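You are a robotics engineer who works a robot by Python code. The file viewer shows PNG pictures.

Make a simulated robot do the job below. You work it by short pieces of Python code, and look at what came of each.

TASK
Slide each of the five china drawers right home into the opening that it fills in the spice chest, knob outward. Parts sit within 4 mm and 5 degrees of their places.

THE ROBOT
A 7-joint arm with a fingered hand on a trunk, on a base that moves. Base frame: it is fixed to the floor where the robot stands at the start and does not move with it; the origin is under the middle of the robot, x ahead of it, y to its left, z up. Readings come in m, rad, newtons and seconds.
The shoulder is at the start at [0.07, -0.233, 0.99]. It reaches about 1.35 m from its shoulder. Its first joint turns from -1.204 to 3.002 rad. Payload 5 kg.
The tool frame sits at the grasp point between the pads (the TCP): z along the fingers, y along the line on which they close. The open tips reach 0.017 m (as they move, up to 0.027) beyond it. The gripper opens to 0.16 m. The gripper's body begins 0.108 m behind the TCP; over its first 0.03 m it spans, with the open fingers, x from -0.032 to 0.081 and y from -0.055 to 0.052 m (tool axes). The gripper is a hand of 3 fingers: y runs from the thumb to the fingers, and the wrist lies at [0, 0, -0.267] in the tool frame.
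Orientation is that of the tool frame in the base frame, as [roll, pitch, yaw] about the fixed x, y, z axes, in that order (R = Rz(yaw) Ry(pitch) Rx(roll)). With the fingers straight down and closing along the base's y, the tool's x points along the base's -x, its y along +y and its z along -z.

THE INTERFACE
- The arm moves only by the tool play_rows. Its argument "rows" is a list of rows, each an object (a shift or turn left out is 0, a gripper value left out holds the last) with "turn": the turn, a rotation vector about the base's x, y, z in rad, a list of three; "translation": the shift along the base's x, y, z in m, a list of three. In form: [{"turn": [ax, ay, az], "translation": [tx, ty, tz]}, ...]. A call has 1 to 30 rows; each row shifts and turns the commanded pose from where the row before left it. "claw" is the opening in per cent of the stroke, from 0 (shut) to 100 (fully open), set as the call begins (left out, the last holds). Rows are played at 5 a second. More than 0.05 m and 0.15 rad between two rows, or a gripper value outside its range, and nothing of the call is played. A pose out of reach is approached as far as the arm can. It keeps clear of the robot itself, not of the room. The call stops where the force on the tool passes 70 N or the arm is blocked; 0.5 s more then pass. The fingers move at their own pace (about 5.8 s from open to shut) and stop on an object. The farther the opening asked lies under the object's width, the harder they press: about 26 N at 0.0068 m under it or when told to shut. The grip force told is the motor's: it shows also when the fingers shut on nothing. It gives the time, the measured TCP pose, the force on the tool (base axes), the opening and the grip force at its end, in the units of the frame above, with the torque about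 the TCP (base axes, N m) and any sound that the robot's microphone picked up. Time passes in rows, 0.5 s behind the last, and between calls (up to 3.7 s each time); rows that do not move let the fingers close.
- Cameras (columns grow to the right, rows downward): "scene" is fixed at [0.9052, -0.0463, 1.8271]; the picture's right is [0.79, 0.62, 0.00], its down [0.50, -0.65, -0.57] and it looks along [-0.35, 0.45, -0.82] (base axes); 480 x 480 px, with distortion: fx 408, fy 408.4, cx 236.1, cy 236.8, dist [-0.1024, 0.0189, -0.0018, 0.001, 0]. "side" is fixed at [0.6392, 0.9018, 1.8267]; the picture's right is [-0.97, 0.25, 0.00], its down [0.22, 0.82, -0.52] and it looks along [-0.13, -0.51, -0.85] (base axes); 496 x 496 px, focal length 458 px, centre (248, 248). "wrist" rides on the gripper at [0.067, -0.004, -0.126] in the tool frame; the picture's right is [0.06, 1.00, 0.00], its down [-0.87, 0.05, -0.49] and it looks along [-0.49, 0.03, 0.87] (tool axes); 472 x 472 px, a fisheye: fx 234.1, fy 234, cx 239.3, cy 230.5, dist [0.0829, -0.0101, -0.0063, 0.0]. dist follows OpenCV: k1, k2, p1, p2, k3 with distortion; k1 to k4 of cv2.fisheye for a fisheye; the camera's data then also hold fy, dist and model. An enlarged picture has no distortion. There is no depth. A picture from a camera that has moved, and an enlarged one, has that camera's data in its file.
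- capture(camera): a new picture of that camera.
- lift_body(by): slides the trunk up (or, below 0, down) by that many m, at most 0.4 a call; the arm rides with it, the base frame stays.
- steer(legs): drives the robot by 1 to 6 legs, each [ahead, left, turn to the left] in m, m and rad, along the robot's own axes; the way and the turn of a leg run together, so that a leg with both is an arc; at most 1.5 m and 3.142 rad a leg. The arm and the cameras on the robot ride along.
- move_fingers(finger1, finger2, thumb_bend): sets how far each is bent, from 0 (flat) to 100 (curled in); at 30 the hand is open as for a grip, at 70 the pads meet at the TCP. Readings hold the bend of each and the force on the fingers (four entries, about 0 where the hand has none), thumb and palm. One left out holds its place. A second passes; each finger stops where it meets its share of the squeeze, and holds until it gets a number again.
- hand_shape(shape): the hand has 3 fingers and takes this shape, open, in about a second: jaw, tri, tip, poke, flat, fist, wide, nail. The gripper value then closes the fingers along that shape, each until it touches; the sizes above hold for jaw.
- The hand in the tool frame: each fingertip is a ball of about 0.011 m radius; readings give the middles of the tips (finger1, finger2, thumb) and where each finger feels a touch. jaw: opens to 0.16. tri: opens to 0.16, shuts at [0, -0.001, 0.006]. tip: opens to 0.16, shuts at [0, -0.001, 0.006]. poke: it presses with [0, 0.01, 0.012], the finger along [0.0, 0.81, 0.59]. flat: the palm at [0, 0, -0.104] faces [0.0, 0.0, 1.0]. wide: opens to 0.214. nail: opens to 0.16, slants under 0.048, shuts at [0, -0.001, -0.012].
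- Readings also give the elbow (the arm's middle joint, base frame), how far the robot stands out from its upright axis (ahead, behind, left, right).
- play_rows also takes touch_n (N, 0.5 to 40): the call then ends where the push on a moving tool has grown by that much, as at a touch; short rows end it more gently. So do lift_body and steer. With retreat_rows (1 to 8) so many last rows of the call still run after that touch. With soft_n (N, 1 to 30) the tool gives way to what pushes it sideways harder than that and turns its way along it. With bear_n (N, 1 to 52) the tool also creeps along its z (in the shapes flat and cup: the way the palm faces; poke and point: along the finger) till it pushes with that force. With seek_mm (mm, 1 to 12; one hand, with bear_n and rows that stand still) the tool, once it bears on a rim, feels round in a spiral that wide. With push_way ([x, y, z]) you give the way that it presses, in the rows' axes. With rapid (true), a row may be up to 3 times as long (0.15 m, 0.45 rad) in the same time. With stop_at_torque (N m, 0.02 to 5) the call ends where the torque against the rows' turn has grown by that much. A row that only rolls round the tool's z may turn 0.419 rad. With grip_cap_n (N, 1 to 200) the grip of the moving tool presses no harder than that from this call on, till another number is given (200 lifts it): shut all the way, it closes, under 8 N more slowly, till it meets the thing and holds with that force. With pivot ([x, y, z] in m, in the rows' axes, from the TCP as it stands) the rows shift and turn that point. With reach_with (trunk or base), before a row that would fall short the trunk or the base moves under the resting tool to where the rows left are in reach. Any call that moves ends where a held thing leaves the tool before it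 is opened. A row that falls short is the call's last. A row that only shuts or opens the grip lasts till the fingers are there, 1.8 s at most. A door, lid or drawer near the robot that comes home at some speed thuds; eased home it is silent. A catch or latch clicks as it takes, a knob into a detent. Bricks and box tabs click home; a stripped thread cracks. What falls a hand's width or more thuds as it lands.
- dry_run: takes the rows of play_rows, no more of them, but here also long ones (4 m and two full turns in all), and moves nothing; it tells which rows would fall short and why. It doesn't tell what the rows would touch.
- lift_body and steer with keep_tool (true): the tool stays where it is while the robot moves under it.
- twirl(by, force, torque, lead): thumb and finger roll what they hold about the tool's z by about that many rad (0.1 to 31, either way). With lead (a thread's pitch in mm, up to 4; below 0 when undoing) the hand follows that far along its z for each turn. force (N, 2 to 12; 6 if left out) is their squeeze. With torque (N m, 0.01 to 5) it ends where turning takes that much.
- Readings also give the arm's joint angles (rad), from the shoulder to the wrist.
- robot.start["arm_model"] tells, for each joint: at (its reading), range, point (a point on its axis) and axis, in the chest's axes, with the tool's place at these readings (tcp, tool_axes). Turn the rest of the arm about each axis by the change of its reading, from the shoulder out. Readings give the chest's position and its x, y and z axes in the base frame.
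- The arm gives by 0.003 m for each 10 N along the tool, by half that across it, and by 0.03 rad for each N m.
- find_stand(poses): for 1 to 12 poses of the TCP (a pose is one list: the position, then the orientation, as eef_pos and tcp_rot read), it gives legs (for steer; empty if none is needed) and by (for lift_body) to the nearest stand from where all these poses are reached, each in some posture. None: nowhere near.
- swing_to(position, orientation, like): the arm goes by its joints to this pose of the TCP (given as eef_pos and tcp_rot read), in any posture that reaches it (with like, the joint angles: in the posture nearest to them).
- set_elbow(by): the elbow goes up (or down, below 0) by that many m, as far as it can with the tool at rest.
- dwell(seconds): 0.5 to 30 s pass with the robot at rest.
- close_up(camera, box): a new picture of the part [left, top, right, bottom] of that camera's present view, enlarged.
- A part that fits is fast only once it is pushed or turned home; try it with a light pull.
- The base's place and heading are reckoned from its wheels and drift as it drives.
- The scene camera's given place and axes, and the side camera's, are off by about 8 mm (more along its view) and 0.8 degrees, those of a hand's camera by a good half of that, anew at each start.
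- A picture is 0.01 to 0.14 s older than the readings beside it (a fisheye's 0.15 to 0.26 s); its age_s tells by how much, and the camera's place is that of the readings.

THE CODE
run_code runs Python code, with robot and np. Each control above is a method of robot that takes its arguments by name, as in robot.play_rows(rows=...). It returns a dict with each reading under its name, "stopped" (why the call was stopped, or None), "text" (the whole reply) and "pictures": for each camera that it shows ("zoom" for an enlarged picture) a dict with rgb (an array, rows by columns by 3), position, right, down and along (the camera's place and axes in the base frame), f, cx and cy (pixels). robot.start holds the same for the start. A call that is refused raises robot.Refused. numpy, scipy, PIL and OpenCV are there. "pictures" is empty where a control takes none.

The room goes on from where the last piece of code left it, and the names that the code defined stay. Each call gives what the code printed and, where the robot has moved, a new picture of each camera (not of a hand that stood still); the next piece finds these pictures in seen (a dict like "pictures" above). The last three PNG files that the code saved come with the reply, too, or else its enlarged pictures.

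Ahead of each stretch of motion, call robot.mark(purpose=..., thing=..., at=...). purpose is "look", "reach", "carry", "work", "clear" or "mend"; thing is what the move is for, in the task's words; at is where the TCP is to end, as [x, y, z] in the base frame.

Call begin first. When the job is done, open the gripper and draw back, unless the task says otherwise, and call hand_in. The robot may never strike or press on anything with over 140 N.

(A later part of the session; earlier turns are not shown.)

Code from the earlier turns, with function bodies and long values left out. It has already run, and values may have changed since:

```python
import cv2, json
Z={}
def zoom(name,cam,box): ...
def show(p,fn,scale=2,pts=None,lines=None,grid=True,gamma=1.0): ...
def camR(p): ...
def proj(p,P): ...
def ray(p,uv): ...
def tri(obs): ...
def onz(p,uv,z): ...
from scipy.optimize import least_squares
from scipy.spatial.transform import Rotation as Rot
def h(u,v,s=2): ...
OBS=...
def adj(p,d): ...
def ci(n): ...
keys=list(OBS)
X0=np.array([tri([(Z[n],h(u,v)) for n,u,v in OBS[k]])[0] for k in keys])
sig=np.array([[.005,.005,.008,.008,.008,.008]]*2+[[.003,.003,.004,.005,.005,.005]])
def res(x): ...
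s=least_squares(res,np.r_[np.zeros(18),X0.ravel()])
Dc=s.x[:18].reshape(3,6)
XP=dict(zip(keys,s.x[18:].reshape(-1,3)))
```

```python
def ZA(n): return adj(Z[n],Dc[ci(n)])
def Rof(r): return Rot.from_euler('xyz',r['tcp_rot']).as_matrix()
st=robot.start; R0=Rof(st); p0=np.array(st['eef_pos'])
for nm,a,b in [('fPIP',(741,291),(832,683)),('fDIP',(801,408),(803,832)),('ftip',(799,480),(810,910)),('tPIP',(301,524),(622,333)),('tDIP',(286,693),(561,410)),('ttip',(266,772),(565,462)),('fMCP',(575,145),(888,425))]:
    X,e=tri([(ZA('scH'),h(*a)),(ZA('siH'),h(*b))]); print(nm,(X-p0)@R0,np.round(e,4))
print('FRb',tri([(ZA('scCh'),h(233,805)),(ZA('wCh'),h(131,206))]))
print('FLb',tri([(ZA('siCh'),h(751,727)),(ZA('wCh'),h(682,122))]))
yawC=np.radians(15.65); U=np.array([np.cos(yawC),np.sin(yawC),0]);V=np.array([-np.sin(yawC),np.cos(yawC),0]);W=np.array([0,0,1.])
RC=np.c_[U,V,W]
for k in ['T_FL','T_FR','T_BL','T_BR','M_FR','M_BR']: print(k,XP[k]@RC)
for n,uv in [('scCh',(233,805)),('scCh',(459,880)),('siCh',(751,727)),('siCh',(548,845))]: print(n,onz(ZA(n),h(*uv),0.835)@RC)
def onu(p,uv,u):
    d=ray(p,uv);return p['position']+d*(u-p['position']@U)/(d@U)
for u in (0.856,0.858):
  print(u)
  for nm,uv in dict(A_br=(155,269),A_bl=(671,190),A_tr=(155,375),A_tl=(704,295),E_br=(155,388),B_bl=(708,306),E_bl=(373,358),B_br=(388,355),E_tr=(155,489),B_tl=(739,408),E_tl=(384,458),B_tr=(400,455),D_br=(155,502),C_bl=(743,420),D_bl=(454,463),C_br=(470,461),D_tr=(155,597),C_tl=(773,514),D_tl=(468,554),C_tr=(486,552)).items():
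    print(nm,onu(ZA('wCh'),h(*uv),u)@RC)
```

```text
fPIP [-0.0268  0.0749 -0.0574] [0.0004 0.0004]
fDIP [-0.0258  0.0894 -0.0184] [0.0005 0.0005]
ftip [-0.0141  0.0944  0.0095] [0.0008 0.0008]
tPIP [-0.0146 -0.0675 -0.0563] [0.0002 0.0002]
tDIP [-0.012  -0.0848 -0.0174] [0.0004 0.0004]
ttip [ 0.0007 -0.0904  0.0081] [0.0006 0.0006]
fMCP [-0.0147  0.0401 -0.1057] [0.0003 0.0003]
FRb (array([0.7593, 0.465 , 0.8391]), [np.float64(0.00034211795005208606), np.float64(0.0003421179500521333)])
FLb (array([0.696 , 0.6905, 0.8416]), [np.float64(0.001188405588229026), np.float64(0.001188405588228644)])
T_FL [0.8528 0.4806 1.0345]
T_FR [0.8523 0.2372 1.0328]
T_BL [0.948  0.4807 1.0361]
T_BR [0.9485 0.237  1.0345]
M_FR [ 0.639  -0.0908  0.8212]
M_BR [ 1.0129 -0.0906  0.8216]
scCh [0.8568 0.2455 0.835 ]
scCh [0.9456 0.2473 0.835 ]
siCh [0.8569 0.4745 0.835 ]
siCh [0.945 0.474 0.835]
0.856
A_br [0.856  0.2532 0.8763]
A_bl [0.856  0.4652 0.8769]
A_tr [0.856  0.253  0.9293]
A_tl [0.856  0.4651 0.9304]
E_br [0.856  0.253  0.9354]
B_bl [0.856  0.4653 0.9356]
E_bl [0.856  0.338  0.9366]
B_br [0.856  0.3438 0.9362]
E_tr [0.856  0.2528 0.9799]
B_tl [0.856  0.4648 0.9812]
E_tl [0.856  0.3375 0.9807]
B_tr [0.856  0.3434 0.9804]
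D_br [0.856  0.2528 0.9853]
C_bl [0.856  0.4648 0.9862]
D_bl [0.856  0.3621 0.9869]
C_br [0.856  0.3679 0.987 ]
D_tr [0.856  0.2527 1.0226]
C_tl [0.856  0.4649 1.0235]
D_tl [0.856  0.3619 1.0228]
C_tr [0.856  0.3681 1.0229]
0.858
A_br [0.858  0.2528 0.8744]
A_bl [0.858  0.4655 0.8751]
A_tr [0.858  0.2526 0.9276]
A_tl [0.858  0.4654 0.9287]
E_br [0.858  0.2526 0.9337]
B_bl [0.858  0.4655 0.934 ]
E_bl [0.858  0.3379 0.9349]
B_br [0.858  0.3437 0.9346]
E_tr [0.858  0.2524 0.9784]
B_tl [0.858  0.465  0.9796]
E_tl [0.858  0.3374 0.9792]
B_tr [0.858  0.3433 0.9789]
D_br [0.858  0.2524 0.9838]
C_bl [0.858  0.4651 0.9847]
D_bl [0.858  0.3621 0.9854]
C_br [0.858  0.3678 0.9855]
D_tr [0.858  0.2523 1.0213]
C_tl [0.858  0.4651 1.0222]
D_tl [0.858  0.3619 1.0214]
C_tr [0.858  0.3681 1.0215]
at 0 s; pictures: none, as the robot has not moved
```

```python
AM=st['arm_model']; q0=np.array(AM['at']); QR=np.array(AM['range'])
def fk(q,chest=None):
    T=np.eye(4); pts=[]
    for i in range(7):
        a=np.array(AM['axis'][i]);a=a/np.linalg.norm(a);p=np.array(AM['point'][i])
        pts.append((T@np.r_[p,1])[:3])
        R=Rot.from_rotvec(a*(q[i]-q0[i])).as_matrix();Ti=np.eye(4);Ti[:3,:3]=R;Ti[:3,3]=p-R@p;T=T@Ti
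    c=np.array(st['chest position']) if chest is None else chest
    return (T@np.r_[AM['tcp'],1])[:3]+c,T[:3,:3]@np.array(AM['tool_axes']).T,np.array(pts)+c
def ik(p,R,qi,w=0.01,free7=False):
    lo,hi=QR[:,0].copy(),QR[:,1].copy()
    if free7: lo[6],hi[6]=-9,9
    def f(q):
        a,b,_=fk(q);return np.r_[(a-p)*3,Rot.from_matrix(b@R.T).as_rotvec(),w*(q-qi)]
    s=least_squares(f,np.clip(qi,lo+1e-3,hi-1e-3),bounds=(lo,hi));return s.x,np.linalg.norm(s.fun[:6])
def frame(yaw):
    y=np.radians(yaw);return np.array([np.cos(y),np.sin(y),0]),np.array([-np.sin(y),np.cos(y),0])
def Rtool(yaw,t,mode):
    u,v=frame(yaw);t=np.radians(t)
    z=np.sin(t)*u-np.cos(t)*W; f=np.cos(t)*u+np.sin(t)*W
    y={'thumb_in':-f,'fing_in':f,'cam_back':v,'cam_fore':-v}[mode]
    return np.c_[np.cross(y,z),y,z]
def track(pa,Ra,pb,Rb,q,n=15):
    rv=Rot.from_matrix(Rb@Ra.T).as_rotvec()
    for s_ in np.linspace(0,1,n)[1:]:
        q,e=ik(pa+(pb-pa)*s_,Rot.from_rotvec(rv*s_).as_matrix()@Ra,q,free7=True)
    return q,e
for nm,c,yaw,t,modes in [('gA',[.725,.356,.86],17.8,25,['thumb_in','fing_in']),('iA',[.81,.359,.91],15.6,25,['thumb_in','fing_in']),('gB',[.69,-.008,.85],11.5,30,['cam_back']),('gD',[.94,.034,.85],24,30,['cam_back']),('iB',[.83,.405,.965],15.6,30,['cam_back']),('iC',[.83,.416,1.015],15.6,30,['cam_back'])]:
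    for m in modes:
        q,e=track(p0,R0,RC@c,Rtool(yaw,t,m),q0); print(nm,m,q,round(e,4),fk(q)[2][3])
zoom('k1','side',[215,322,245,352]); show(Z['k1'],'k1.png')
zoom('k2','scene',[300,360,330,390]); show(Z['k2'],'k2.png')
zoom('k3','side',[232,365,262,395]); show(Z['k3'],'k3.png')
```

```text
gA thumb_in [ 2.0539 -0.4014 -1.5916  1.4071 -1.3358  0.0321 -6.3188] 0.1011 [0.5149 0.0211 1.2226]
gA fing_in [ 2.0539 -0.4014 -1.5915  1.407  -1.3358  0.032  -3.1773] 0.1012 [0.5149 0.0211 1.2225]
iA thumb_in [ 2.0741 -0.4014 -1.6047  1.2224 -1.3077  0.0779 -6.4578] 0.1562 [0.5103 0.0211 1.231 ]
iA fing_in [ 2.074  -0.4014 -1.6047  1.2224 -1.3077  0.0779 -3.3163] 0.1562 [0.5103 0.0211 1.231 ]
gB cam_back [ 2.6751 -0.1618 -2.3262  2.0764 -0.497   0.1246 -4.3544] 0.0 [ 0.3397 -0.1156  1.4691]
gD cam_back [ 2.4221 -0.3103 -2.557   1.4744 -0.2753  0.3695 -4.7146] 0.0 [ 0.4414 -0.0418  1.3666]
iB cam_back [ 2.1443 -0.4014 -1.6022  1.2149 -1.2287  0.0573 -4.8824] 0.2448 [0.4922 0.0211 1.2614]
iC cam_back [ 2.235  -0.4014 -1.6189  1.1894 -1.1935  0.1505 -4.8741] 0.2687 [0.4662 0.0211 1.2981]
at 0 s; pictures: k1.png, k2.png, k3.png
```

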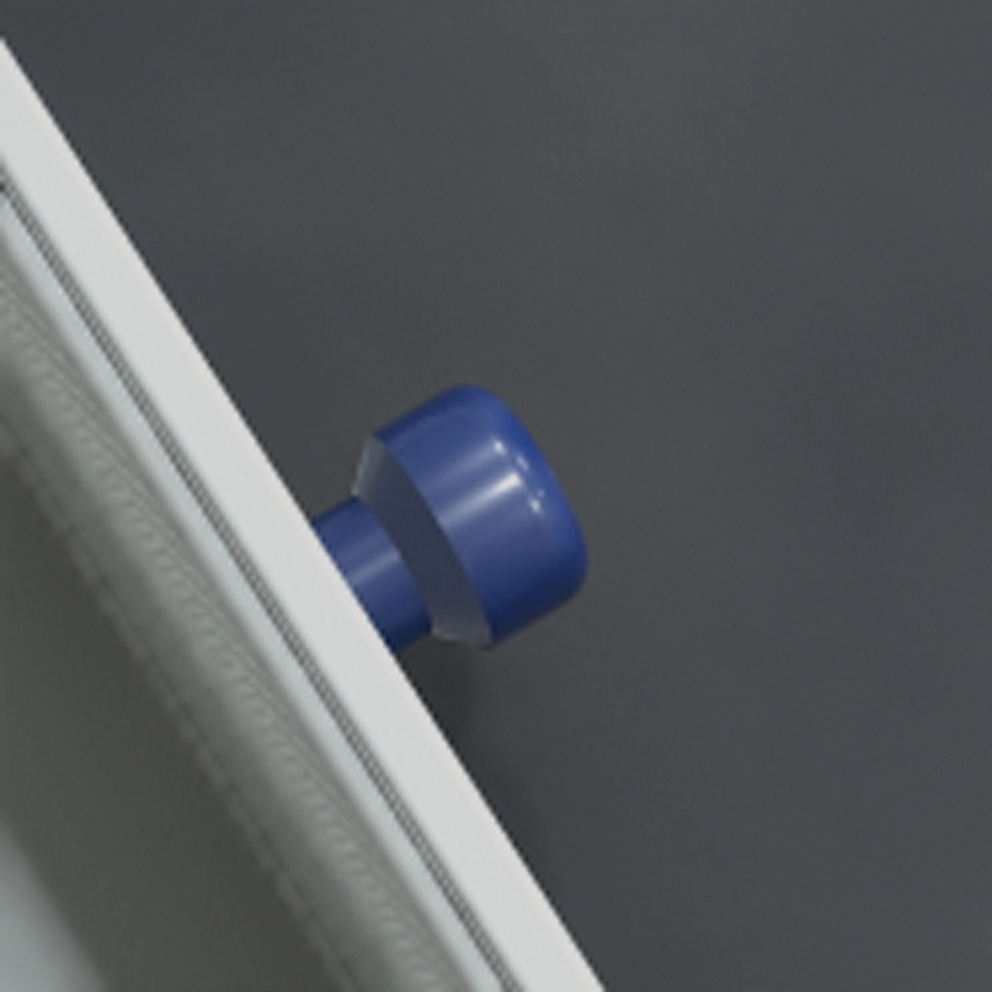

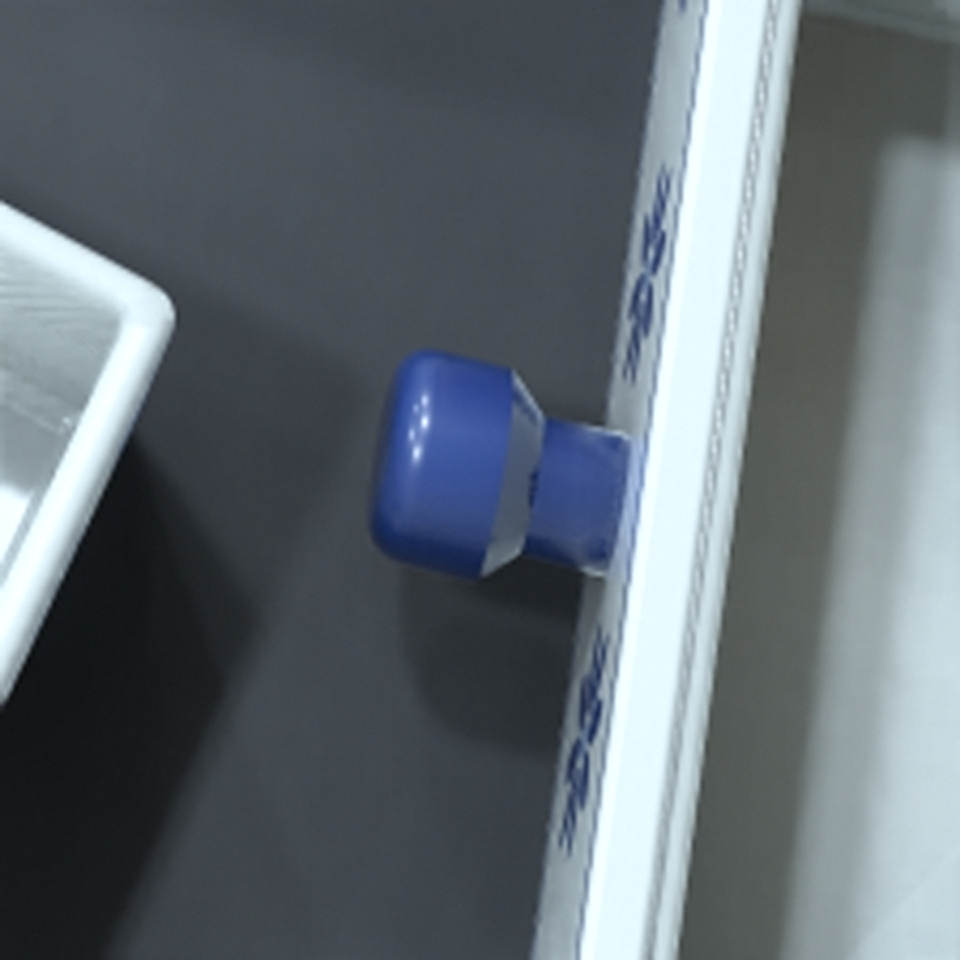

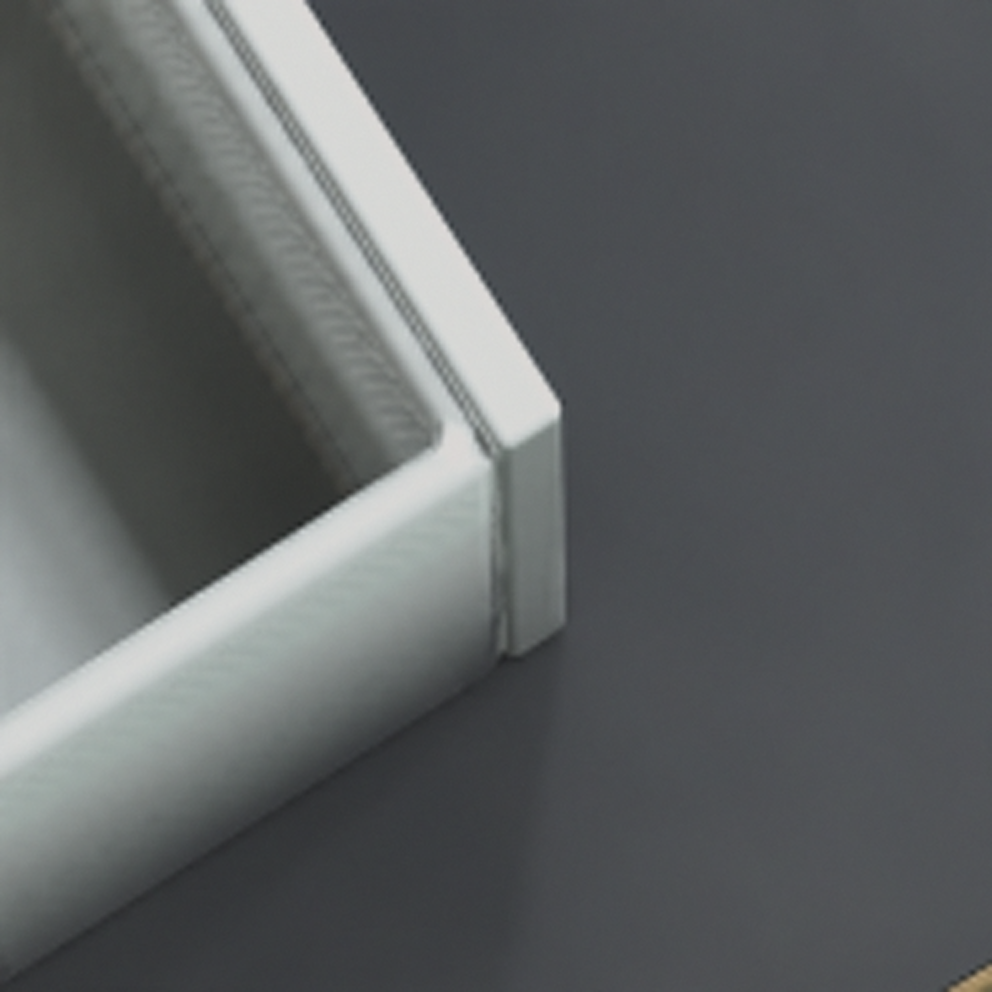

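```python
TASK=[('gA',[.725,.356,.85],17.8,25,'thumb_in'),('iA',[.81,.359,.90],15.6,25,'thumb_in'),('pA',[.82,.359,.90],15.6,30,'cam_back'),('gB',[.69,-.008,.85],11.5,30,'cam_back'),('iB',[.83,.405,.965],15.6,30,'cam_back'),('gE',[.82,.144,.85],20.5,30,'cam_back'),('iE',[.83,.295,.965],15.6,30,'cam_back'),('gC',[.82,-.006,.85],8.7,30,'cam_back'),('iC',[.83,.416,1.015],15.6,30,'cam_back'),('gD',[.94,.034,.85],24,30,'cam_back'),('iD',[.83,.307,1.015],15.6,30,'cam_back')]
for bx,by,bh in [(0,0,30),(0,0,40),(0,0,50),(0.0,0.2,25),(0.0,0.35,15),(0.05,0.3,20),(0.05,0.15,30)]:
    Rb=Rot.from_euler('z',bh,degrees=True).as_matrix();b=np.array([bx,by,0])
    print('stand',bx,by,bh)
    q=np.array([2.0,0.2,-1.8,1.6,-0.5,0.1,0.])
    for nm,c,yaw,t,m in TASK:
        p=Rb.T@(RC@c-b);R=Rb.T@Rtool(yaw,t,m)
        mid=QR.mean(1);hw=(QR[:,1]-QR[:,0])/2
        def f(q_):
            a,b_,_=fk(q_);return np.r_[(a-p)*3,Rot.from_matrix(b_@R.T).as_rotvec(),0.01*((q_-mid)/hw)**3]
        s_=least_squares(f,q,bounds=(QR[:,0],QR[:,1]));q=s_.x
        print('  ',nm,np.round(q,2),round(np.linalg.norm(s_.fun[:6]),3),'margin',round(np.min(hw-abs(q-mid)),2))
poses=[list(RC@c)+list(Rot.from_matrix(Rtool(yaw,t,m)).as_euler('xyz')) for nm,c,yaw,t,m in TASK]
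print(robot.find_stand(poses=poses)['text'])
```

```text
stand 0 0 30
   gA [ 2.26 -0.03 -2.06  1.68 -1.14  0.22  0.31] 0.0 margin 0.32
   iA [ 2.26 -0.04 -2.1   1.46 -1.17  0.31  0.14] 0.0 margin 0.3
   pA [ 2.25 -0.04 -2.09  1.49 -1.18  0.21  1.73] 0.0 margin 0.28
   gB [ 2.43  0.53 -2.18  2.33 -1.22 -0.02  1.98] 0.0 margin 0.18
   iB [ 2.3  -0.14 -2.11  1.3  -1.21  0.34  1.64] 0.0 margin 0.26
   gE [ 2.25  0.37 -2.11  1.91 -1.15 -0.02  1.65] 0.0 margin 0.31
   iE [ 2.35  0.06 -2.11  1.56 -1.18  0.27  1.68] 0.0 margin 0.29
   gC [ 2.32  0.55 -2.2   2.04 -1.22 -0.04  1.75] 0.0 margin 0.25
   iC [ 2.35 -0.17 -2.12  1.22 -1.22  0.43  1.59] 0.0 margin 0.23
   gD [ 2.14  0.59 -2.06  1.75 -1.16 -0.06  1.24] 0.0 margin 0.31
   iD [ 2.4   0.03 -2.12  1.49 -1.19  0.35  1.64] 0.0 margin 0.28
stand 0 0 40
   gA [ 2.29  0.13 -2.14  1.79 -1.16  0.2   0.37] 0.0 margin 0.31
   iA [ 2.29  0.14 -2.18  1.59 -1.18  0.28  0.21] 0.0 margin 0.28
   pA [ 2.29  0.13 -2.18  1.61 -1.2   0.18  1.8 ] 0.0 margin 0.27
   gB [ 2.52  0.7  -2.28  2.42 -1.29 -0.02  2.03] 0.0 margin 0.09
   iB [ 2.33  0.04 -2.19  1.44 -1.21  0.31  1.72] 0.0 margin 0.25
   gE [ 2.3   0.55 -2.19  2.01 -1.21 -0.05  1.69] 0.0 margin 0.25
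   iE [ 2.39  0.23 -2.2   1.67 -1.21  0.24  1.74] 0.0 margin 0.26
   gC [ 2.41  0.74 -2.29  2.14 -1.3  -0.07  1.78] 0.0 margin 0.17
   iC [ 2.38  0.01 -2.21  1.37 -1.23  0.39  1.66] 0.0 margin 0.24
   gD [ 2.21  0.81 -2.12  1.85 -1.23 -0.1   1.26] 0.0 margin 0.23
   iD [ 2.44  0.2  -2.21  1.6  -1.22  0.32  1.69] 0.0 margin 0.25
stand 0 0 50
   gA [ 2.33  0.31 -2.22  1.9  -1.19  0.17  0.43] 0.0 margin 0.27
   iA [ 2.34  0.33 -2.26  1.7  -1.22  0.24  0.26] 0.0 margin 0.25
   pA [ 2.34  0.32 -2.26  1.73 -1.23  0.15  1.85] 0.0 margin 0.23
   gB [ 2.66  0.88 -2.4   2.51 -1.4  -0.01  2.06] 0.0 margin 0.0
   iB [ 2.38  0.23 -2.28  1.57 -1.24  0.27  1.77] 0.0 margin 0.22
   gE [ 2.39  0.75 -2.28  2.11 -1.29 -0.07  1.73] 0.0 margin 0.18
   iE [ 2.45  0.41 -2.29  1.78 -1.26  0.21  1.78] 0.0 margin 0.21
   gC [ 2.55  0.95 -2.41  2.22 -1.41 -0.09  1.8 ] 0.0 margin 0.06
   iC [ 2.42  0.19 -2.29  1.5  -1.25  0.35  1.72] 0.0 margin 0.21
   gD [ 2.32  1.04 -2.18  1.93 -1.34 -0.15  1.26] 0.0 margin 0.13
   iD [ 2.51  0.37 -2.3   1.71 -1.27  0.29  1.73] 0.0 margin 0.2
stand 0.0 0.2 25
   gA [ 2.35  0.19 -2.03  2.08 -1.12  0.13  0.37] 0.0 margin 0.34
   iA [ 2.35  0.2  -2.07  1.88 -1.14  0.21  0.21] 0.0 margin 0.33
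   pA [ 2.35  0.19 -2.07  1.9  -1.15  0.11  1.8 ] 0.0 margin 0.32
   gB [ 2.54  0.89 -2.22  2.51 -1.29 -0.06  1.73] 0.003 margin 0.0
   iB [ 2.41  0.12 -2.06  1.76 -1.16  0.24  1.75] 0.0 margin 0.31
   gE [ 2.3   0.64 -2.09  2.17 -1.19 -0.08  1.54] 0.0 margin 0.28
   iE [ 2.44  0.31 -2.08  1.92 -1.17  0.18  1.7 ] 0.0 margin 0.29
   gC [ 2.38  0.85 -2.19  2.22 -1.28 -0.1   1.55] 0.0 margin 0.18
   iC [ 2.47  0.1  -2.05  1.7  -1.17  0.32  1.71] 0.0 margin 0.3
   gD [ 2.17  0.85 -2.02  1.93 -1.19 -0.09  1.07] 0.0 margin 0.28
   iD [ 2.5   0.28 -2.07  1.86 -1.18  0.27  1.66] 0.0 margin 0.29
stand 0.0 0.35 15
   gA [ 2.36  0.3  -1.98  2.25 -1.11  0.07  0.29] 0.0 margin 0.26
   iA [ 2.37  0.29 -2.01  2.04 -1.12  0.17  0.13] 0.0 margin 0.34
   pA [ 2.36  0.29 -2.01  2.07 -1.13  0.06  1.73] 0.0 margin 0.33
   gB [ 2.45  1.11 -2.1   2.49 -1.36 -0.07  1.39] 0.0 margin 0.02
   iB [ 2.43  0.22 -1.98  1.95 -1.14  0.19  1.7 ] 0.0 margin 0.33
   gE [ 2.26  0.76 -2.03  2.23 -1.18 -0.09  1.33] 0.0 margin 0.29
   iE [ 2.44  0.41 -2.01  2.06 -1.16  0.15  1.6 ] 0.0 margin 0.31
   gC [ 2.32  0.97 -2.1   2.2  -1.27 -0.11  1.28] 0.0 margin 0.19
   iC [ 2.49  0.2  -1.97  1.89 -1.15  0.27  1.66] 0.0 margin 0.32
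   gD [ 2.12  0.9  -1.95  1.92 -1.16 -0.06  0.86] 0.0 margin 0.3
   iD [ 2.5   0.39 -2.    2.   -1.17  0.24  1.57] 0.0 margin 0.3
stand 0.05 0.3 20
   gA [ 2.4   0.24 -1.97  2.29 -1.12  0.11  0.46] 0.0 margin 0.23
   iA [ 2.41  0.26 -2.01  2.09 -1.13  0.19  0.28] 0.0 margin 0.33
   pA [ 2.41  0.25 -2.01  2.12 -1.14  0.09  1.88] 0.0 margin 0.32
   gB [ 2.84  0.88 -2.57  2.51 -1.07  0.05  1.52] 0.125 margin 0.0
   iB [ 2.48  0.18 -1.99  1.99 -1.15  0.22  1.83] 0.0 margin 0.32
   gE [ 2.34  0.73 -2.07  2.34 -1.2  -0.09  1.54] 0.0 margin 0.18
   iE [ 2.49  0.38 -2.02  2.12 -1.17  0.18  1.75] 0.0 margin 0.29
   gC [ 2.42  0.97 -2.16  2.35 -1.31 -0.1   1.49] 0.0 margin 0.15
   iC [ 2.53  0.17 -1.97  1.93 -1.16  0.3   1.79] 0.0 margin 0.3
   gD [ 2.2   0.94 -2.    2.07 -1.21 -0.09  1.04] 0.0 margin 0.26
   iD [ 2.55  0.37 -2.    2.06 -1.19  0.26  1.71] 0.0 margin 0.28
stand 0.05 0.15 30
   gA [ 2.37  0.15 -2.03  2.09 -1.13  0.16  0.5 ] 0.0 margin 0.34
   iA [ 2.38  0.17 -2.08  1.9  -1.15  0.24  0.32] 0.0 margin 0.32
   pA [ 2.38  0.16 -2.09  1.92 -1.16  0.15  1.92] 0.0 margin 0.3
   gB [ 2.8   0.6  -2.57  2.51 -0.97  0.05  1.89] 0.106 margin 0.0
   iB [ 2.44  0.09 -2.07  1.78 -1.17  0.27  1.85] 0.0 margin 0.29
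   gE [ 2.36  0.59 -2.13  2.25 -1.2  -0.07  1.72] 0.0 margin 0.27
   iE [ 2.48  0.28 -2.09  1.96 -1.18  0.21  1.83] 0.0 margin 0.28
   gC [ 2.45  0.82 -2.24  2.33 -1.3  -0.08  1.75] 0.0 margin 0.17
   iC [ 2.49  0.07 -2.07  1.71 -1.18  0.35  1.8 ] 0.0 margin 0.28
   gD [ 2.24  0.86 -2.08  2.05 -1.22 -0.11  1.24] 0.0 margin 0.24
   iD [ 2.53  0.25 -2.09  1.89 -1.19  0.3   1.78] 0.0 margin 0.27
legs: [[0.0, 0.075, 0.0], [0.0, 0.0, 0.262]]
by: 0.0
at 0 s; pictures: scene, wrist, side
```

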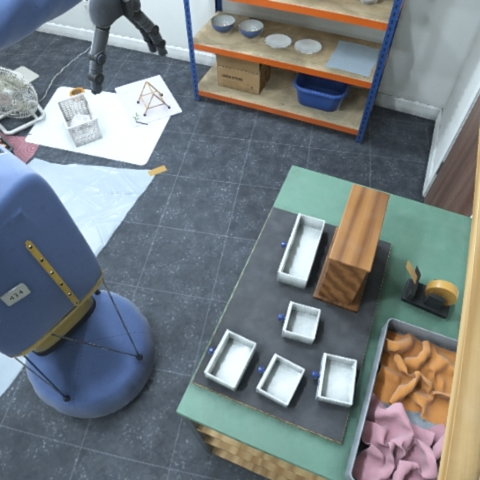

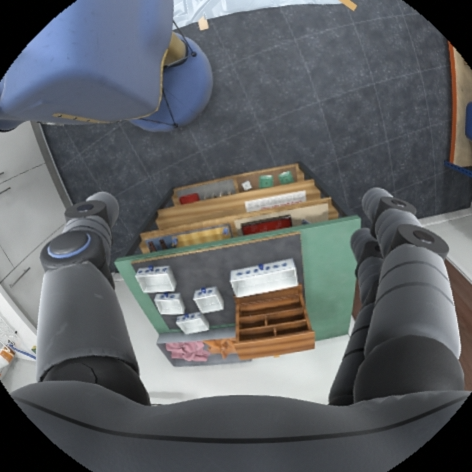

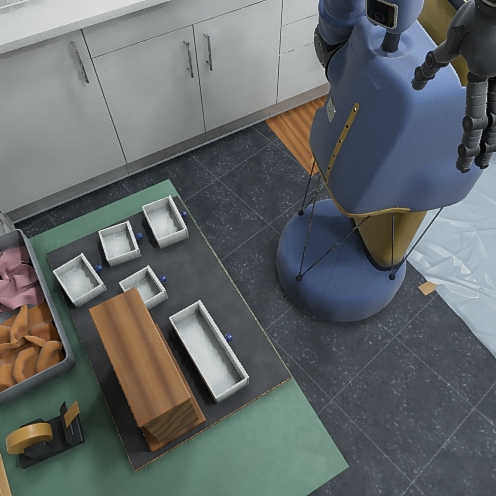

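```python
robot.mark(purpose='reach',thing='the wide china drawer',at=list(p0))
r=robot.steer(legs=[[0,0,np.radians(30)]],keep_tool=True)
print(r['text'])
```

```text
t: 4.6
eef_pos: [0.2075, 0.4347, 1.3187]
tcp_rot: [3.14, -0.002, 3.125]
force: [1.0, 0.2, 0.5]
moment: [0.0, -0.01, 0.02]
gripper_width: 0.16
finger_force: 0.0
shape: jaw
bend: [30.0, 30.0, 30.0]
finger forces: [0.0, 0.0, 0.1, 0.1, 0.0, 0.0]
fingertips: [[0.015, 0.0896, 0.0076], [-0.0151, 0.0899, 0.0071], [-0.0001, -0.0921, 0.005]]
joint angles: [2.964, -0.119, -2.21, 1.344, 1.262, 1.644, -1.991]
elbow: [0.2296, -0.0292, 1.532]
trunk travel left (down, up): [-0.38, 0.56]
robot x, y, heading: [0.0008, -0.0011, 0.509]
stands out: [0.513, 0.28, 0.38, 0.311]
chest position: [0.002, 0.0006, 0.9898]
chest axes: [[0.8732, 0.4873, -0.0026], [-0.4873, 0.8732, 0.0006], [0.0025, 0.0008, 1.0]]
at 5 s; pictures: scene, wrist, side
```

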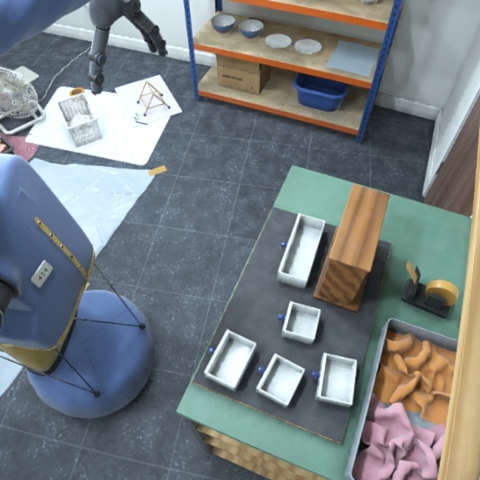

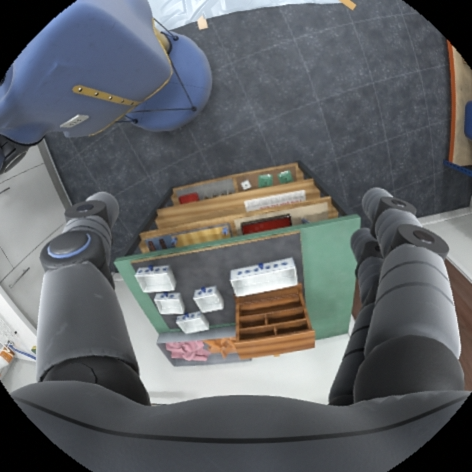

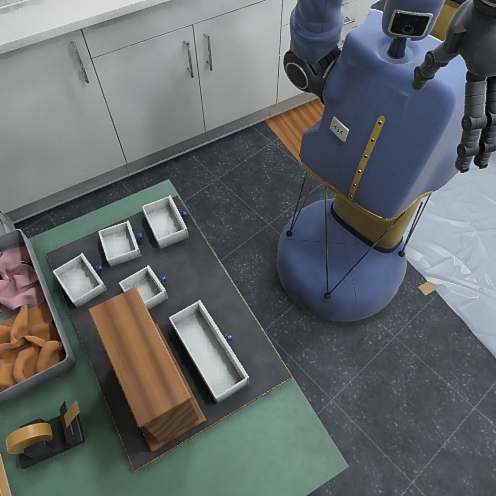

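```python
r1=r
zoom('wS2','wrist',[128,245,228,345]);zoom('wA2','wrist',[222,235,307,320]);zoom('scH2','scene',[70,0,180,110]);zoom('siH2','side',[316,0,496,180])
def lk(a,b,pts):
    g=lambda p:cv2.cvtColor(p['rgb'],cv2.COLOR_RGB2GRAY)
    q,s_,e=cv2.calcOpticalFlowPyrLK(g(a),g(b),np.float32(pts).reshape(-1,1,2),None,winSize=(25,25),maxLevel=3)
    return q.reshape(-1,2)
for a,b,pts in [('wS','wS2',[h(283,205),h(738,380),h(586,608)]),('wA','wA2',[h(197,410),h(668,317)]),('scH','scH2',[h(741,291),h(301,524)]),('siH','siH2',[h(832,683),h(622,333)])]:
    print(a,lk(Z[a],Z[b],pts)-np.array(pts),Z[a]['f'])
def Rz(a): return Rot.from_euler('z',a).as_matrix()
dR=R0@Rof(r1).T; print(Rot.from_matrix(dR).as_rotvec(),p0-Rz(Rot.from_matrix(dR).as_rotvec()[2])@np.array(r1['eef_pos']))
print(Rot.from_matrix(camR(Z['wS']).T@camR(Z['wS2'])).as_rotvec(), r1['tcp_rot'],r1['eef_pos'],Z['wS2']['position'],Z['wS']['position'])
```

```text
wS [[-0.8444 -1.3522]
 [-0.2912 -2.1072]
 [-0.2646 -1.6729]] 954.5
wA [[-0.3521 -3.7879]
 [-0.552  -4.621 ]] 1220.4
scH [[0.9107 1.1335]
 [0.6973 2.9843]] 1624.8
siH [[-2.4213 -1.4312]
 [-2.2693  0.2331]] 1260.7
[-0.     -0.002   0.0172] [-0.0003 -0.0009 -0.0003]
[-0.0003 -0.0027  0.0145] [3.14, -0.002, 3.125] [0.2075, 0.4347, 1.3187] [0.1408 0.4307 1.4456] [0.1345 0.4329 1.4461]
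at 5 s; pictures: 024_zoom.png, 025_zoom.png, 026_zoom.png
```

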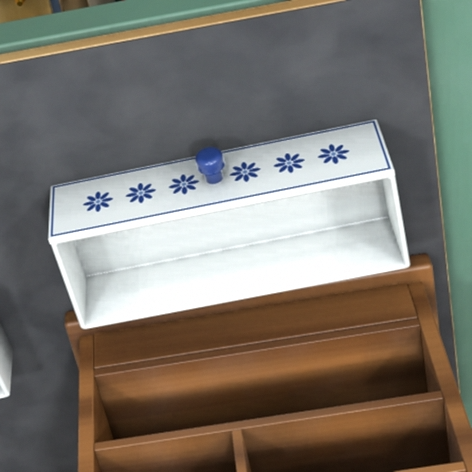

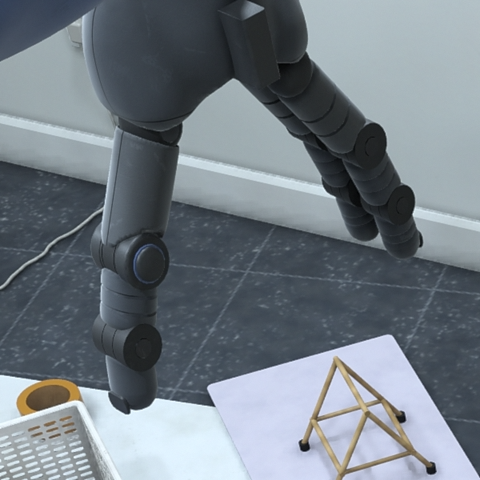

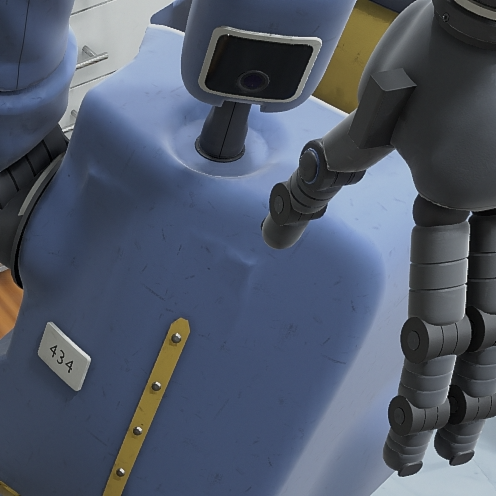

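```python
G=np.array([0.,0.,0.015])   # reading frame -> room
def toW(p): return Rz(G[2])@np.array(p)+np.r_[G[:2],0]
def toO(p): return Rz(-G[2])@(np.array(p)-np.r_[G[:2],0])
def pose(r): return toW(r['eef_pos']),Rz(G[2])@Rof(r)
def rows_of(P):
    return [{'translation':[float(x) for x in Rz(-GC)@(b[0]-a[0])],'turn':[float(x) for x in Rz(-GC)@Rot.from_matrix(b[1]@a[1].T).as_rotvec()]} for a,b in zip(P[:-1],P[1:])]
GC=0.015
def mx(rows): return len(rows),max(np.linalg.norm(x['translation']) for x in rows),max(np.linalg.norm(x['turn']) for x in rows)
def brief(r):
    p,R=pose(r)
    print('t',r['t'],'stop',r['stopped'],'| uvw',p@RC,'F',np.round(np.array(r['force'])@RC,1),'M',np.round(np.array(r['moment'])@RC,2),'open',r['gripper_width'],'grip',r['finger_force'],r['finger forces'])
    print('   tips',r['fingertips'],'q',r['joint angles'])
    ex=[l for l in r['text'].split('\n') if l.split(':')[0] not in st and not l.startswith('at ')]
    if ex: print('   ',ex)
ZM=0.8237
yawA=17.85;uA,vA=frame(yawA);oA=(XP['A_FL']+XP['A_FR'])/2;oA[2]=ZM
RgA=Rtool(yawA,28,'thumb_in');pgA=oA-0.0034*uA+0.0356*W
phA=pgA-0.10*RgA[:,2]
pa,Ra=pose(r1)
tot=np.radians(yawA+90-360)
P=[]
N=34
for i in range(N+1):
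    s_=i/N
    a=np.interp(s_,[0,.06,.92,1],[0,.04,.955,1]); b=1-(1-s_)**1.6; b=b*min(1,0.5+s_*4)
    tl=np.radians(28)*s_
    R=Rot.from_rotvec(-vA*tl).as_matrix()@Rz(tot*a)@R0
    p=pa+(phA-pa)*np.array([b,b,a])
    P.append((p,R))
P[0]=(pa,Ra);P[-1]=(phA,RgA)
rows=rows_of(P);print(mx(rows))
print(robot.dry_run(rows=rows_of(P[::2]))['text'])
```

```text
(34, np.float64(0.024738762296045796), np.float64(0.13846148651721202))
would fall short: row 2, 3, 4, 5, 6, 7, 8, 9, 10, 11, 12, 13, 14, 15, 16, 17 (row 2: joint 1, 5 at its end (1 is at the shoulder); short by 0.045 m and 0.262 rad; another posture of the arm reaches the last pose; with reach_with the robot looks for a place from which the rows are in reach)
fingertips at the last pose, as now bent (base frame): [[0.498, 0.479, 0.9], [0.489, 0.507, 0.9], [0.646, 0.54, 0.987]]
at 5 s; pictures: scene, wrist, side
```

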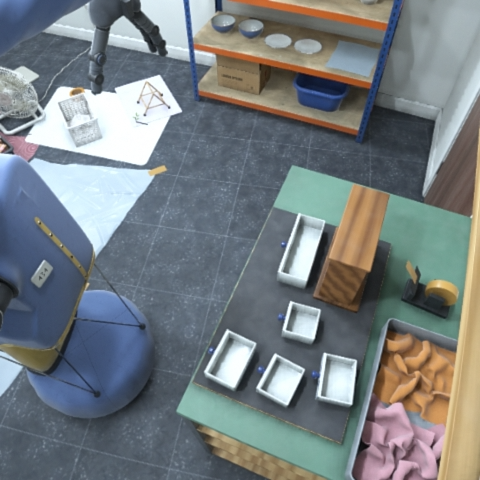

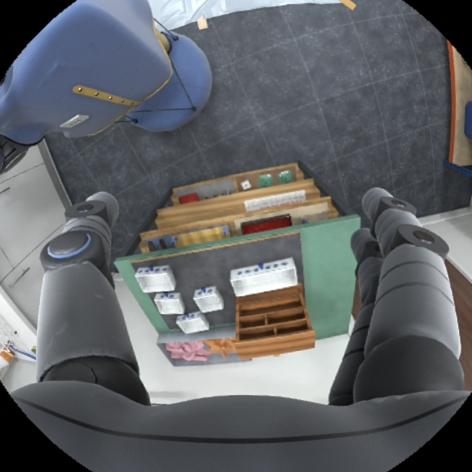

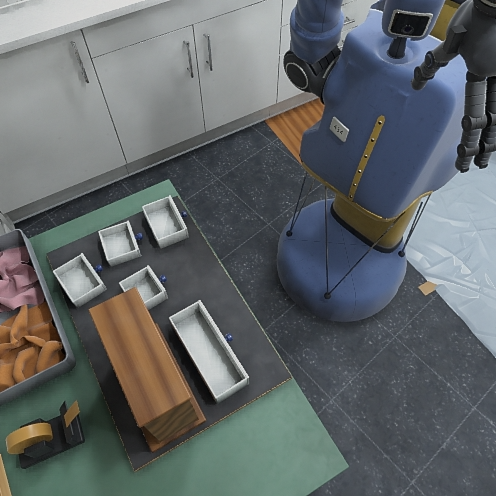

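```python
def fkW(q,r=r1):
    a,b,pts=fk(q,np.zeros(3));C=Rz(G[2])@np.array(r['chest axes']).T;c=toW(r['chest position'])
    return C@a+c,C@b,pts@C.T+c
def ikW(p,R,qi,w=0.01):
    mid=QR.mean(1);hw=(QR[:,1]-QR[:,0])/2
    def f(q_):
        a,b_,_=fkW(q_);return np.r_[(a-p)*3,Rot.from_matrix(b_@R.T).as_rotvec(),w*((q_-mid)/hw)**3]
    s_=least_squares(f,qi,bounds=(QR[:,0],QR[:,1]));return s_.x,np.linalg.norm(s_.fun[:6])
qa=np.array(r1['joint angles']);print(fkW(qa)[0],pa)
phA2=pgA-0.17*RgA[:,2]
qb,e=ikW(phA2,RgA,np.array([2.26,-0.03,-2.06,1.68,-1.14,0.22,0.31]));print(qb,e,fkW(qb)[2])
P=[fkW(qa+(qb-qa)*s_)[:2] for s_ in np.linspace(0,1,31)]
for p_,R_ in P[::3]: print(p_,R_[:,2],R_[:,0])
rows=rows_of(P);print(mx(rows))
print(robot.dry_run(rows=rows)['text'])
```

```text
[0.1985 0.4356 1.3205] [0.201  0.4378 1.3187]
[ 2.5347 -0.0417 -1.9945  1.7298 -1.1651  0.4275  0.3476] 0.00010025358774529524 [[ 0.1341 -0.0912  0.9901]
 [ 0.1781 -0.1674  0.9901]
 [ 0.2578 -0.1133  1.1282]
 [ 0.4372  0.0486  1.4407]
 [ 0.3455  0.4411  1.3034]
 [ 0.4106  0.4762  1.245 ]
 [ 0.4352  0.4841  1.1964]]
[0.1985 0.4356 1.3205] [-0.0033  0.004  -1.    ] [-1.      0.0014  0.0034]
[0.1817 0.4665 1.2959] [-0.1575  0.0104 -0.9875] [-0.8847  0.4427  0.1458]
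[0.1767 0.5042 1.2715] [-0.2729  0.0588 -0.9602] [-0.5709  0.7934  0.2109]
[0.186  0.5441 1.2443] [-0.3369  0.1355 -0.9317] [-0.135   0.9724  0.1903]
[0.2102 0.5807 1.2121] [-0.3438  0.2226 -0.9122] [0.3228 0.9403 0.1079]
[0.2481 0.6085 1.1748] [-0.2944  0.3011 -0.907 ] [0.7048 0.7093 0.0067]
[0.2973 0.6229 1.1338] [-0.1957  0.3535 -0.9147] [ 0.9387  0.3375 -0.0704]
[0.354  0.6207 1.0923] [-0.0585  0.3667 -0.9285] [ 0.9911 -0.0898 -0.0979]
[0.4144 0.6007 1.0547] [ 0.1037  0.3342 -0.9368] [ 0.8709 -0.4854 -0.0768]
[0.4742 0.5643 1.0256] [ 0.2767  0.2571 -0.9259] [ 0.6214 -0.7828 -0.0318]
[0.5298 0.5146 1.0094] [ 0.4468  0.144  -0.883 ] [ 0.3066 -0.9518 -0.0001]
(30, np.float64(0.02552440055917329), np.float64(0.1612989329789913))
every row is in reach
fingertips at the last pose, as now bent (base frame): [[0.469, 0.471, 0.96], [0.46, 0.5, 0.96], [0.617, 0.532, 1.047]]
at 5 s; pictures: scene, wrist, side
```

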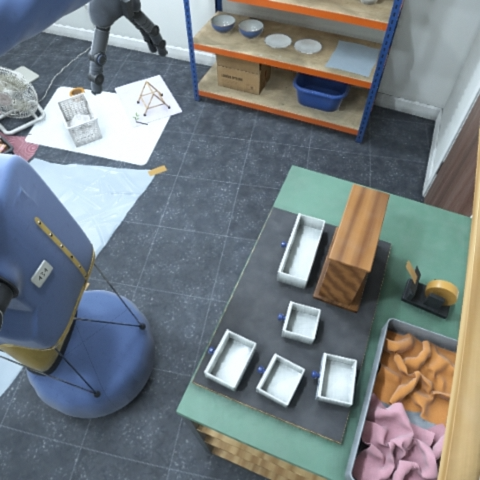

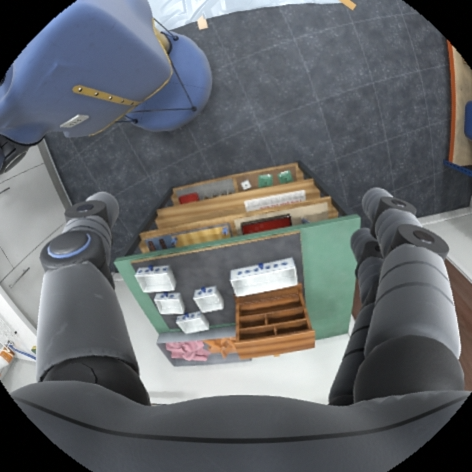

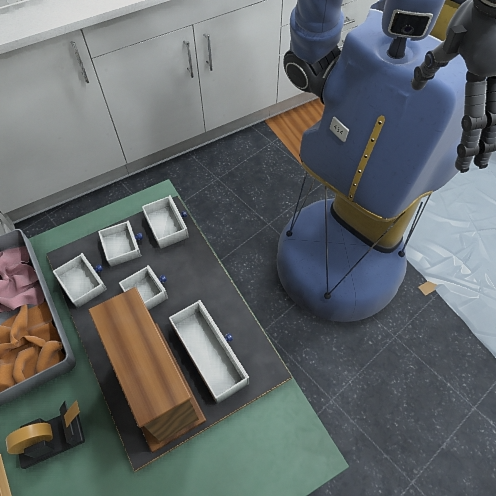

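```python
S=np.linspace(0,1,301);F=[fkW(qa+(qb-qa)*s_)[:2] for s_ in S]
L=np.r_[0,np.cumsum([np.linalg.norm(Rot.from_matrix(b[1]@a[1].T).as_rotvec()) for a,b in zip(F[:-1],F[1:])])]
print(L[-1])
ss=np.interp(np.linspace(0,min(L[-1],30*0.149),31),L,S)
P=[fkW(qa+(qb-qa)*s_)[:2] for s_ in ss]
rows=rows_of(P);print(mx(rows))
robot.mark(purpose='reach',thing='the wide china drawer',at=list(toO(pgA)))
r=robot.play_rows(rows=rows,claw=34);brief(r)
print('expected',(pa+P[-1][0]-P[0][0])@RC, Rot.from_matrix(pose(r)[1]@RgA.T).as_rotvec())
r2=r
```

```text
4.452267640414647
(30, np.float64(0.030584279149389434), np.float64(0.14840900655356065))
t 11.1 stop None | uvw [0.6499 0.3531 1.0066] F [ 0.2 -0.5  0.5] M [ 0.04 -0.02 -0.01] open 0.0537 grip 0.1 [0.0, 0.0, 0.1, 0.0, 0.0, 0.1]
   tips [[0.0147, 0.0378, 0.0077], [-0.0159, 0.0375, 0.0069], [0.0005, -0.0389, 0.0054]] q [2.632, -0.082, -2.105, 1.758, -1.002, 0.487, 0.41]
    ["joints allow a turn about the tool's z of: [2.618, -2.443]"]
expected [0.6519 0.354  1.0076] [0.0041 0.0004 0.0023]
at 11 s; pictures: scene, wrist, side
```

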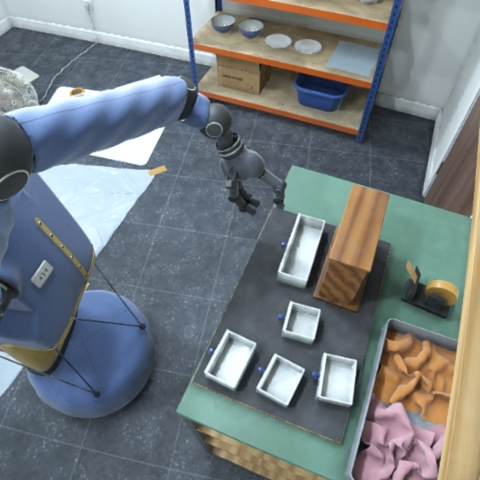

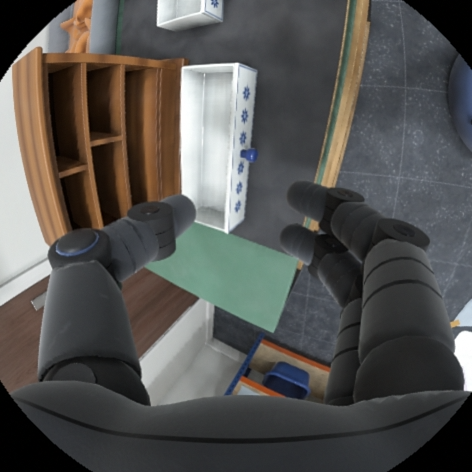

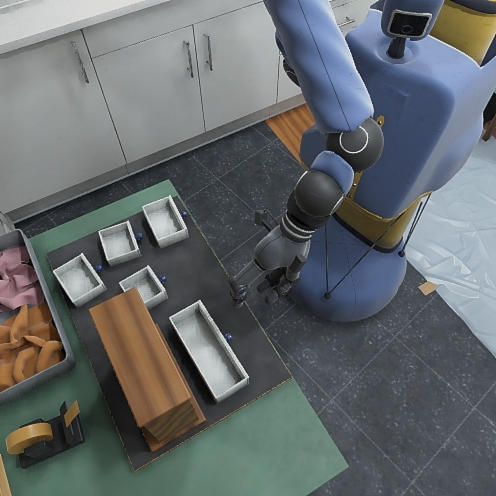

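```python
zoom('w2Ch','wrist',[20,45,200,225]); show(Z['w2Ch'],'a.png',gamma=0.7)
zoom('w2A','wrist',[125,50,315,240]); show(Z['w2A'],'b.png',gamma=1.3)
zoom('w2F','wrist',[120,120,380,380]); show(Z['w2F'],'c.png',gamma=0.6)
```

```text
at 11 s; pictures: a.png, b.png, c.png
```

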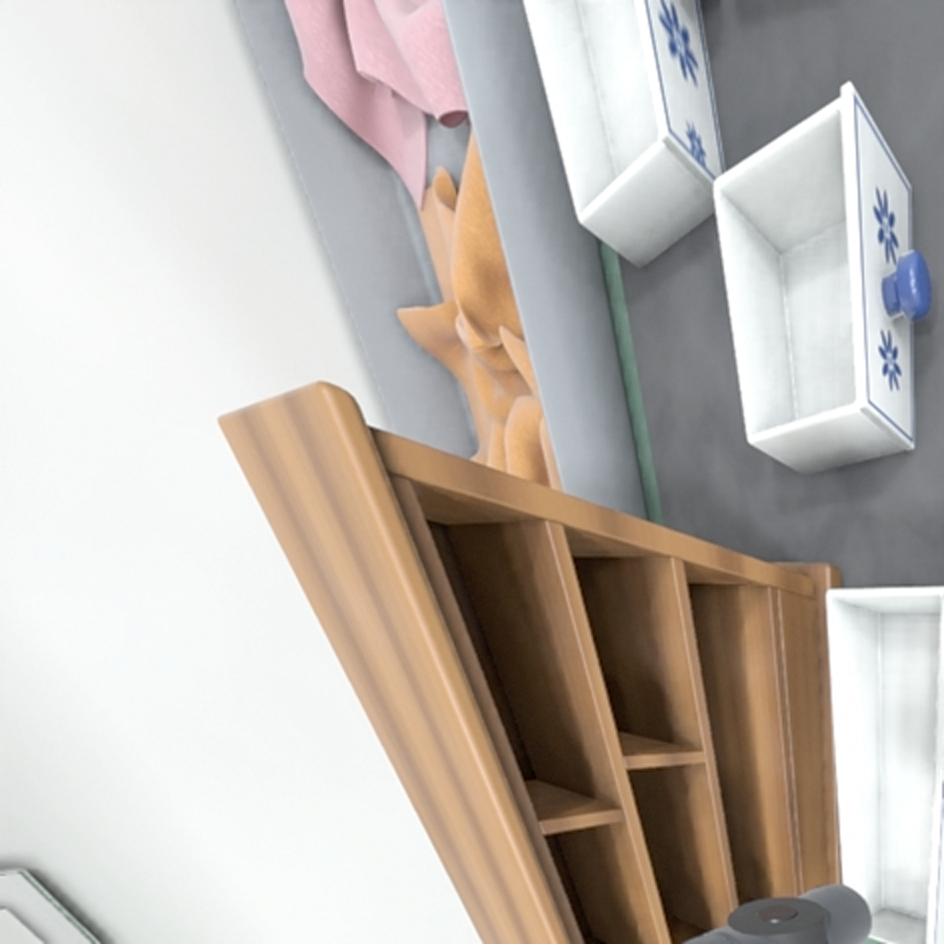

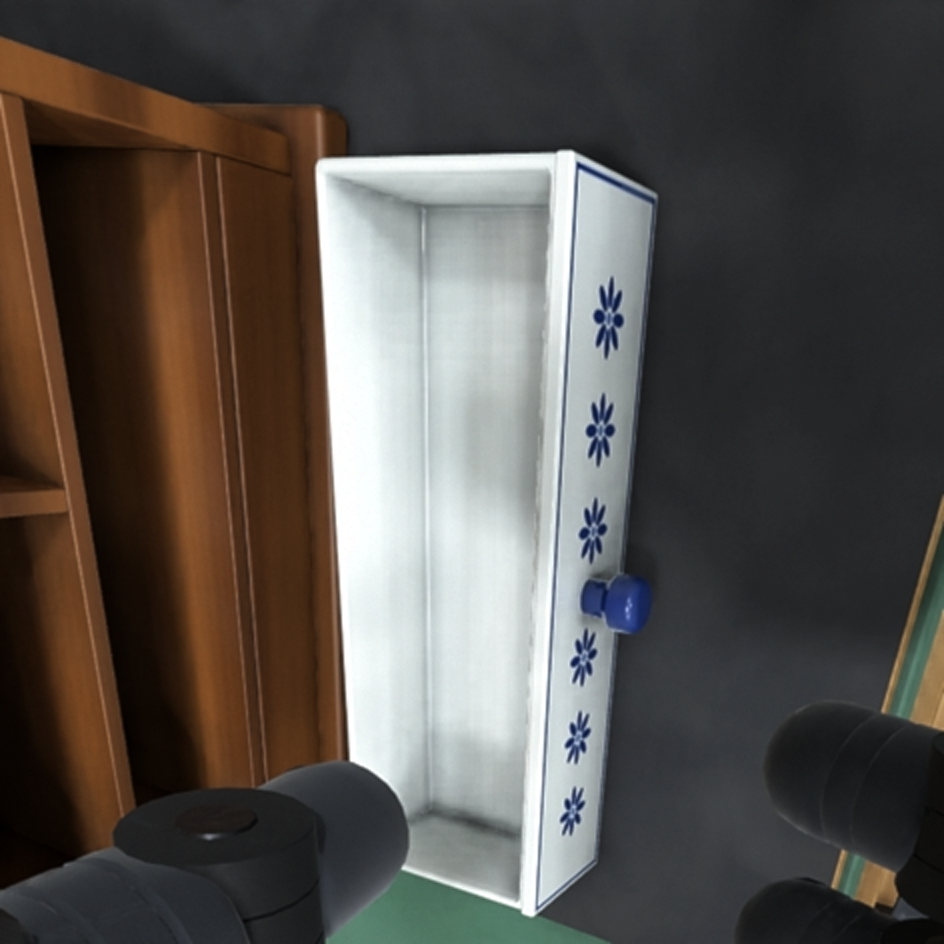

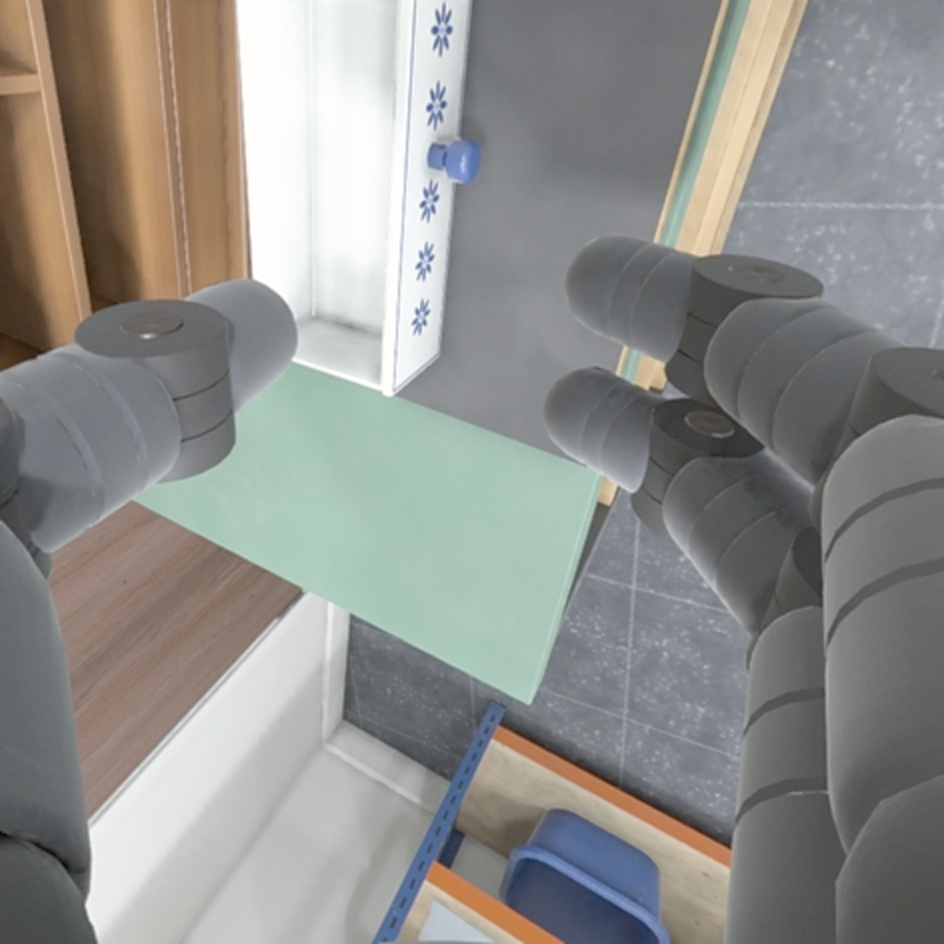

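```python
def tipsW(r):
    p,R=pose(r);return np.array(r['fingertips'])@R.T+p
zoom('scH3','scene',[215,145,295,225]); show(ZA('scH3'),'a.png',gamma=0.6,pts=tipsW(r2))
zoom('siH3','side',[222,235,305,318]); show(ZA('siH3'),'b.png',gamma=0.6,pts=tipsW(r2))
```

```text
at 11 s; pictures: a.png, b.png
```

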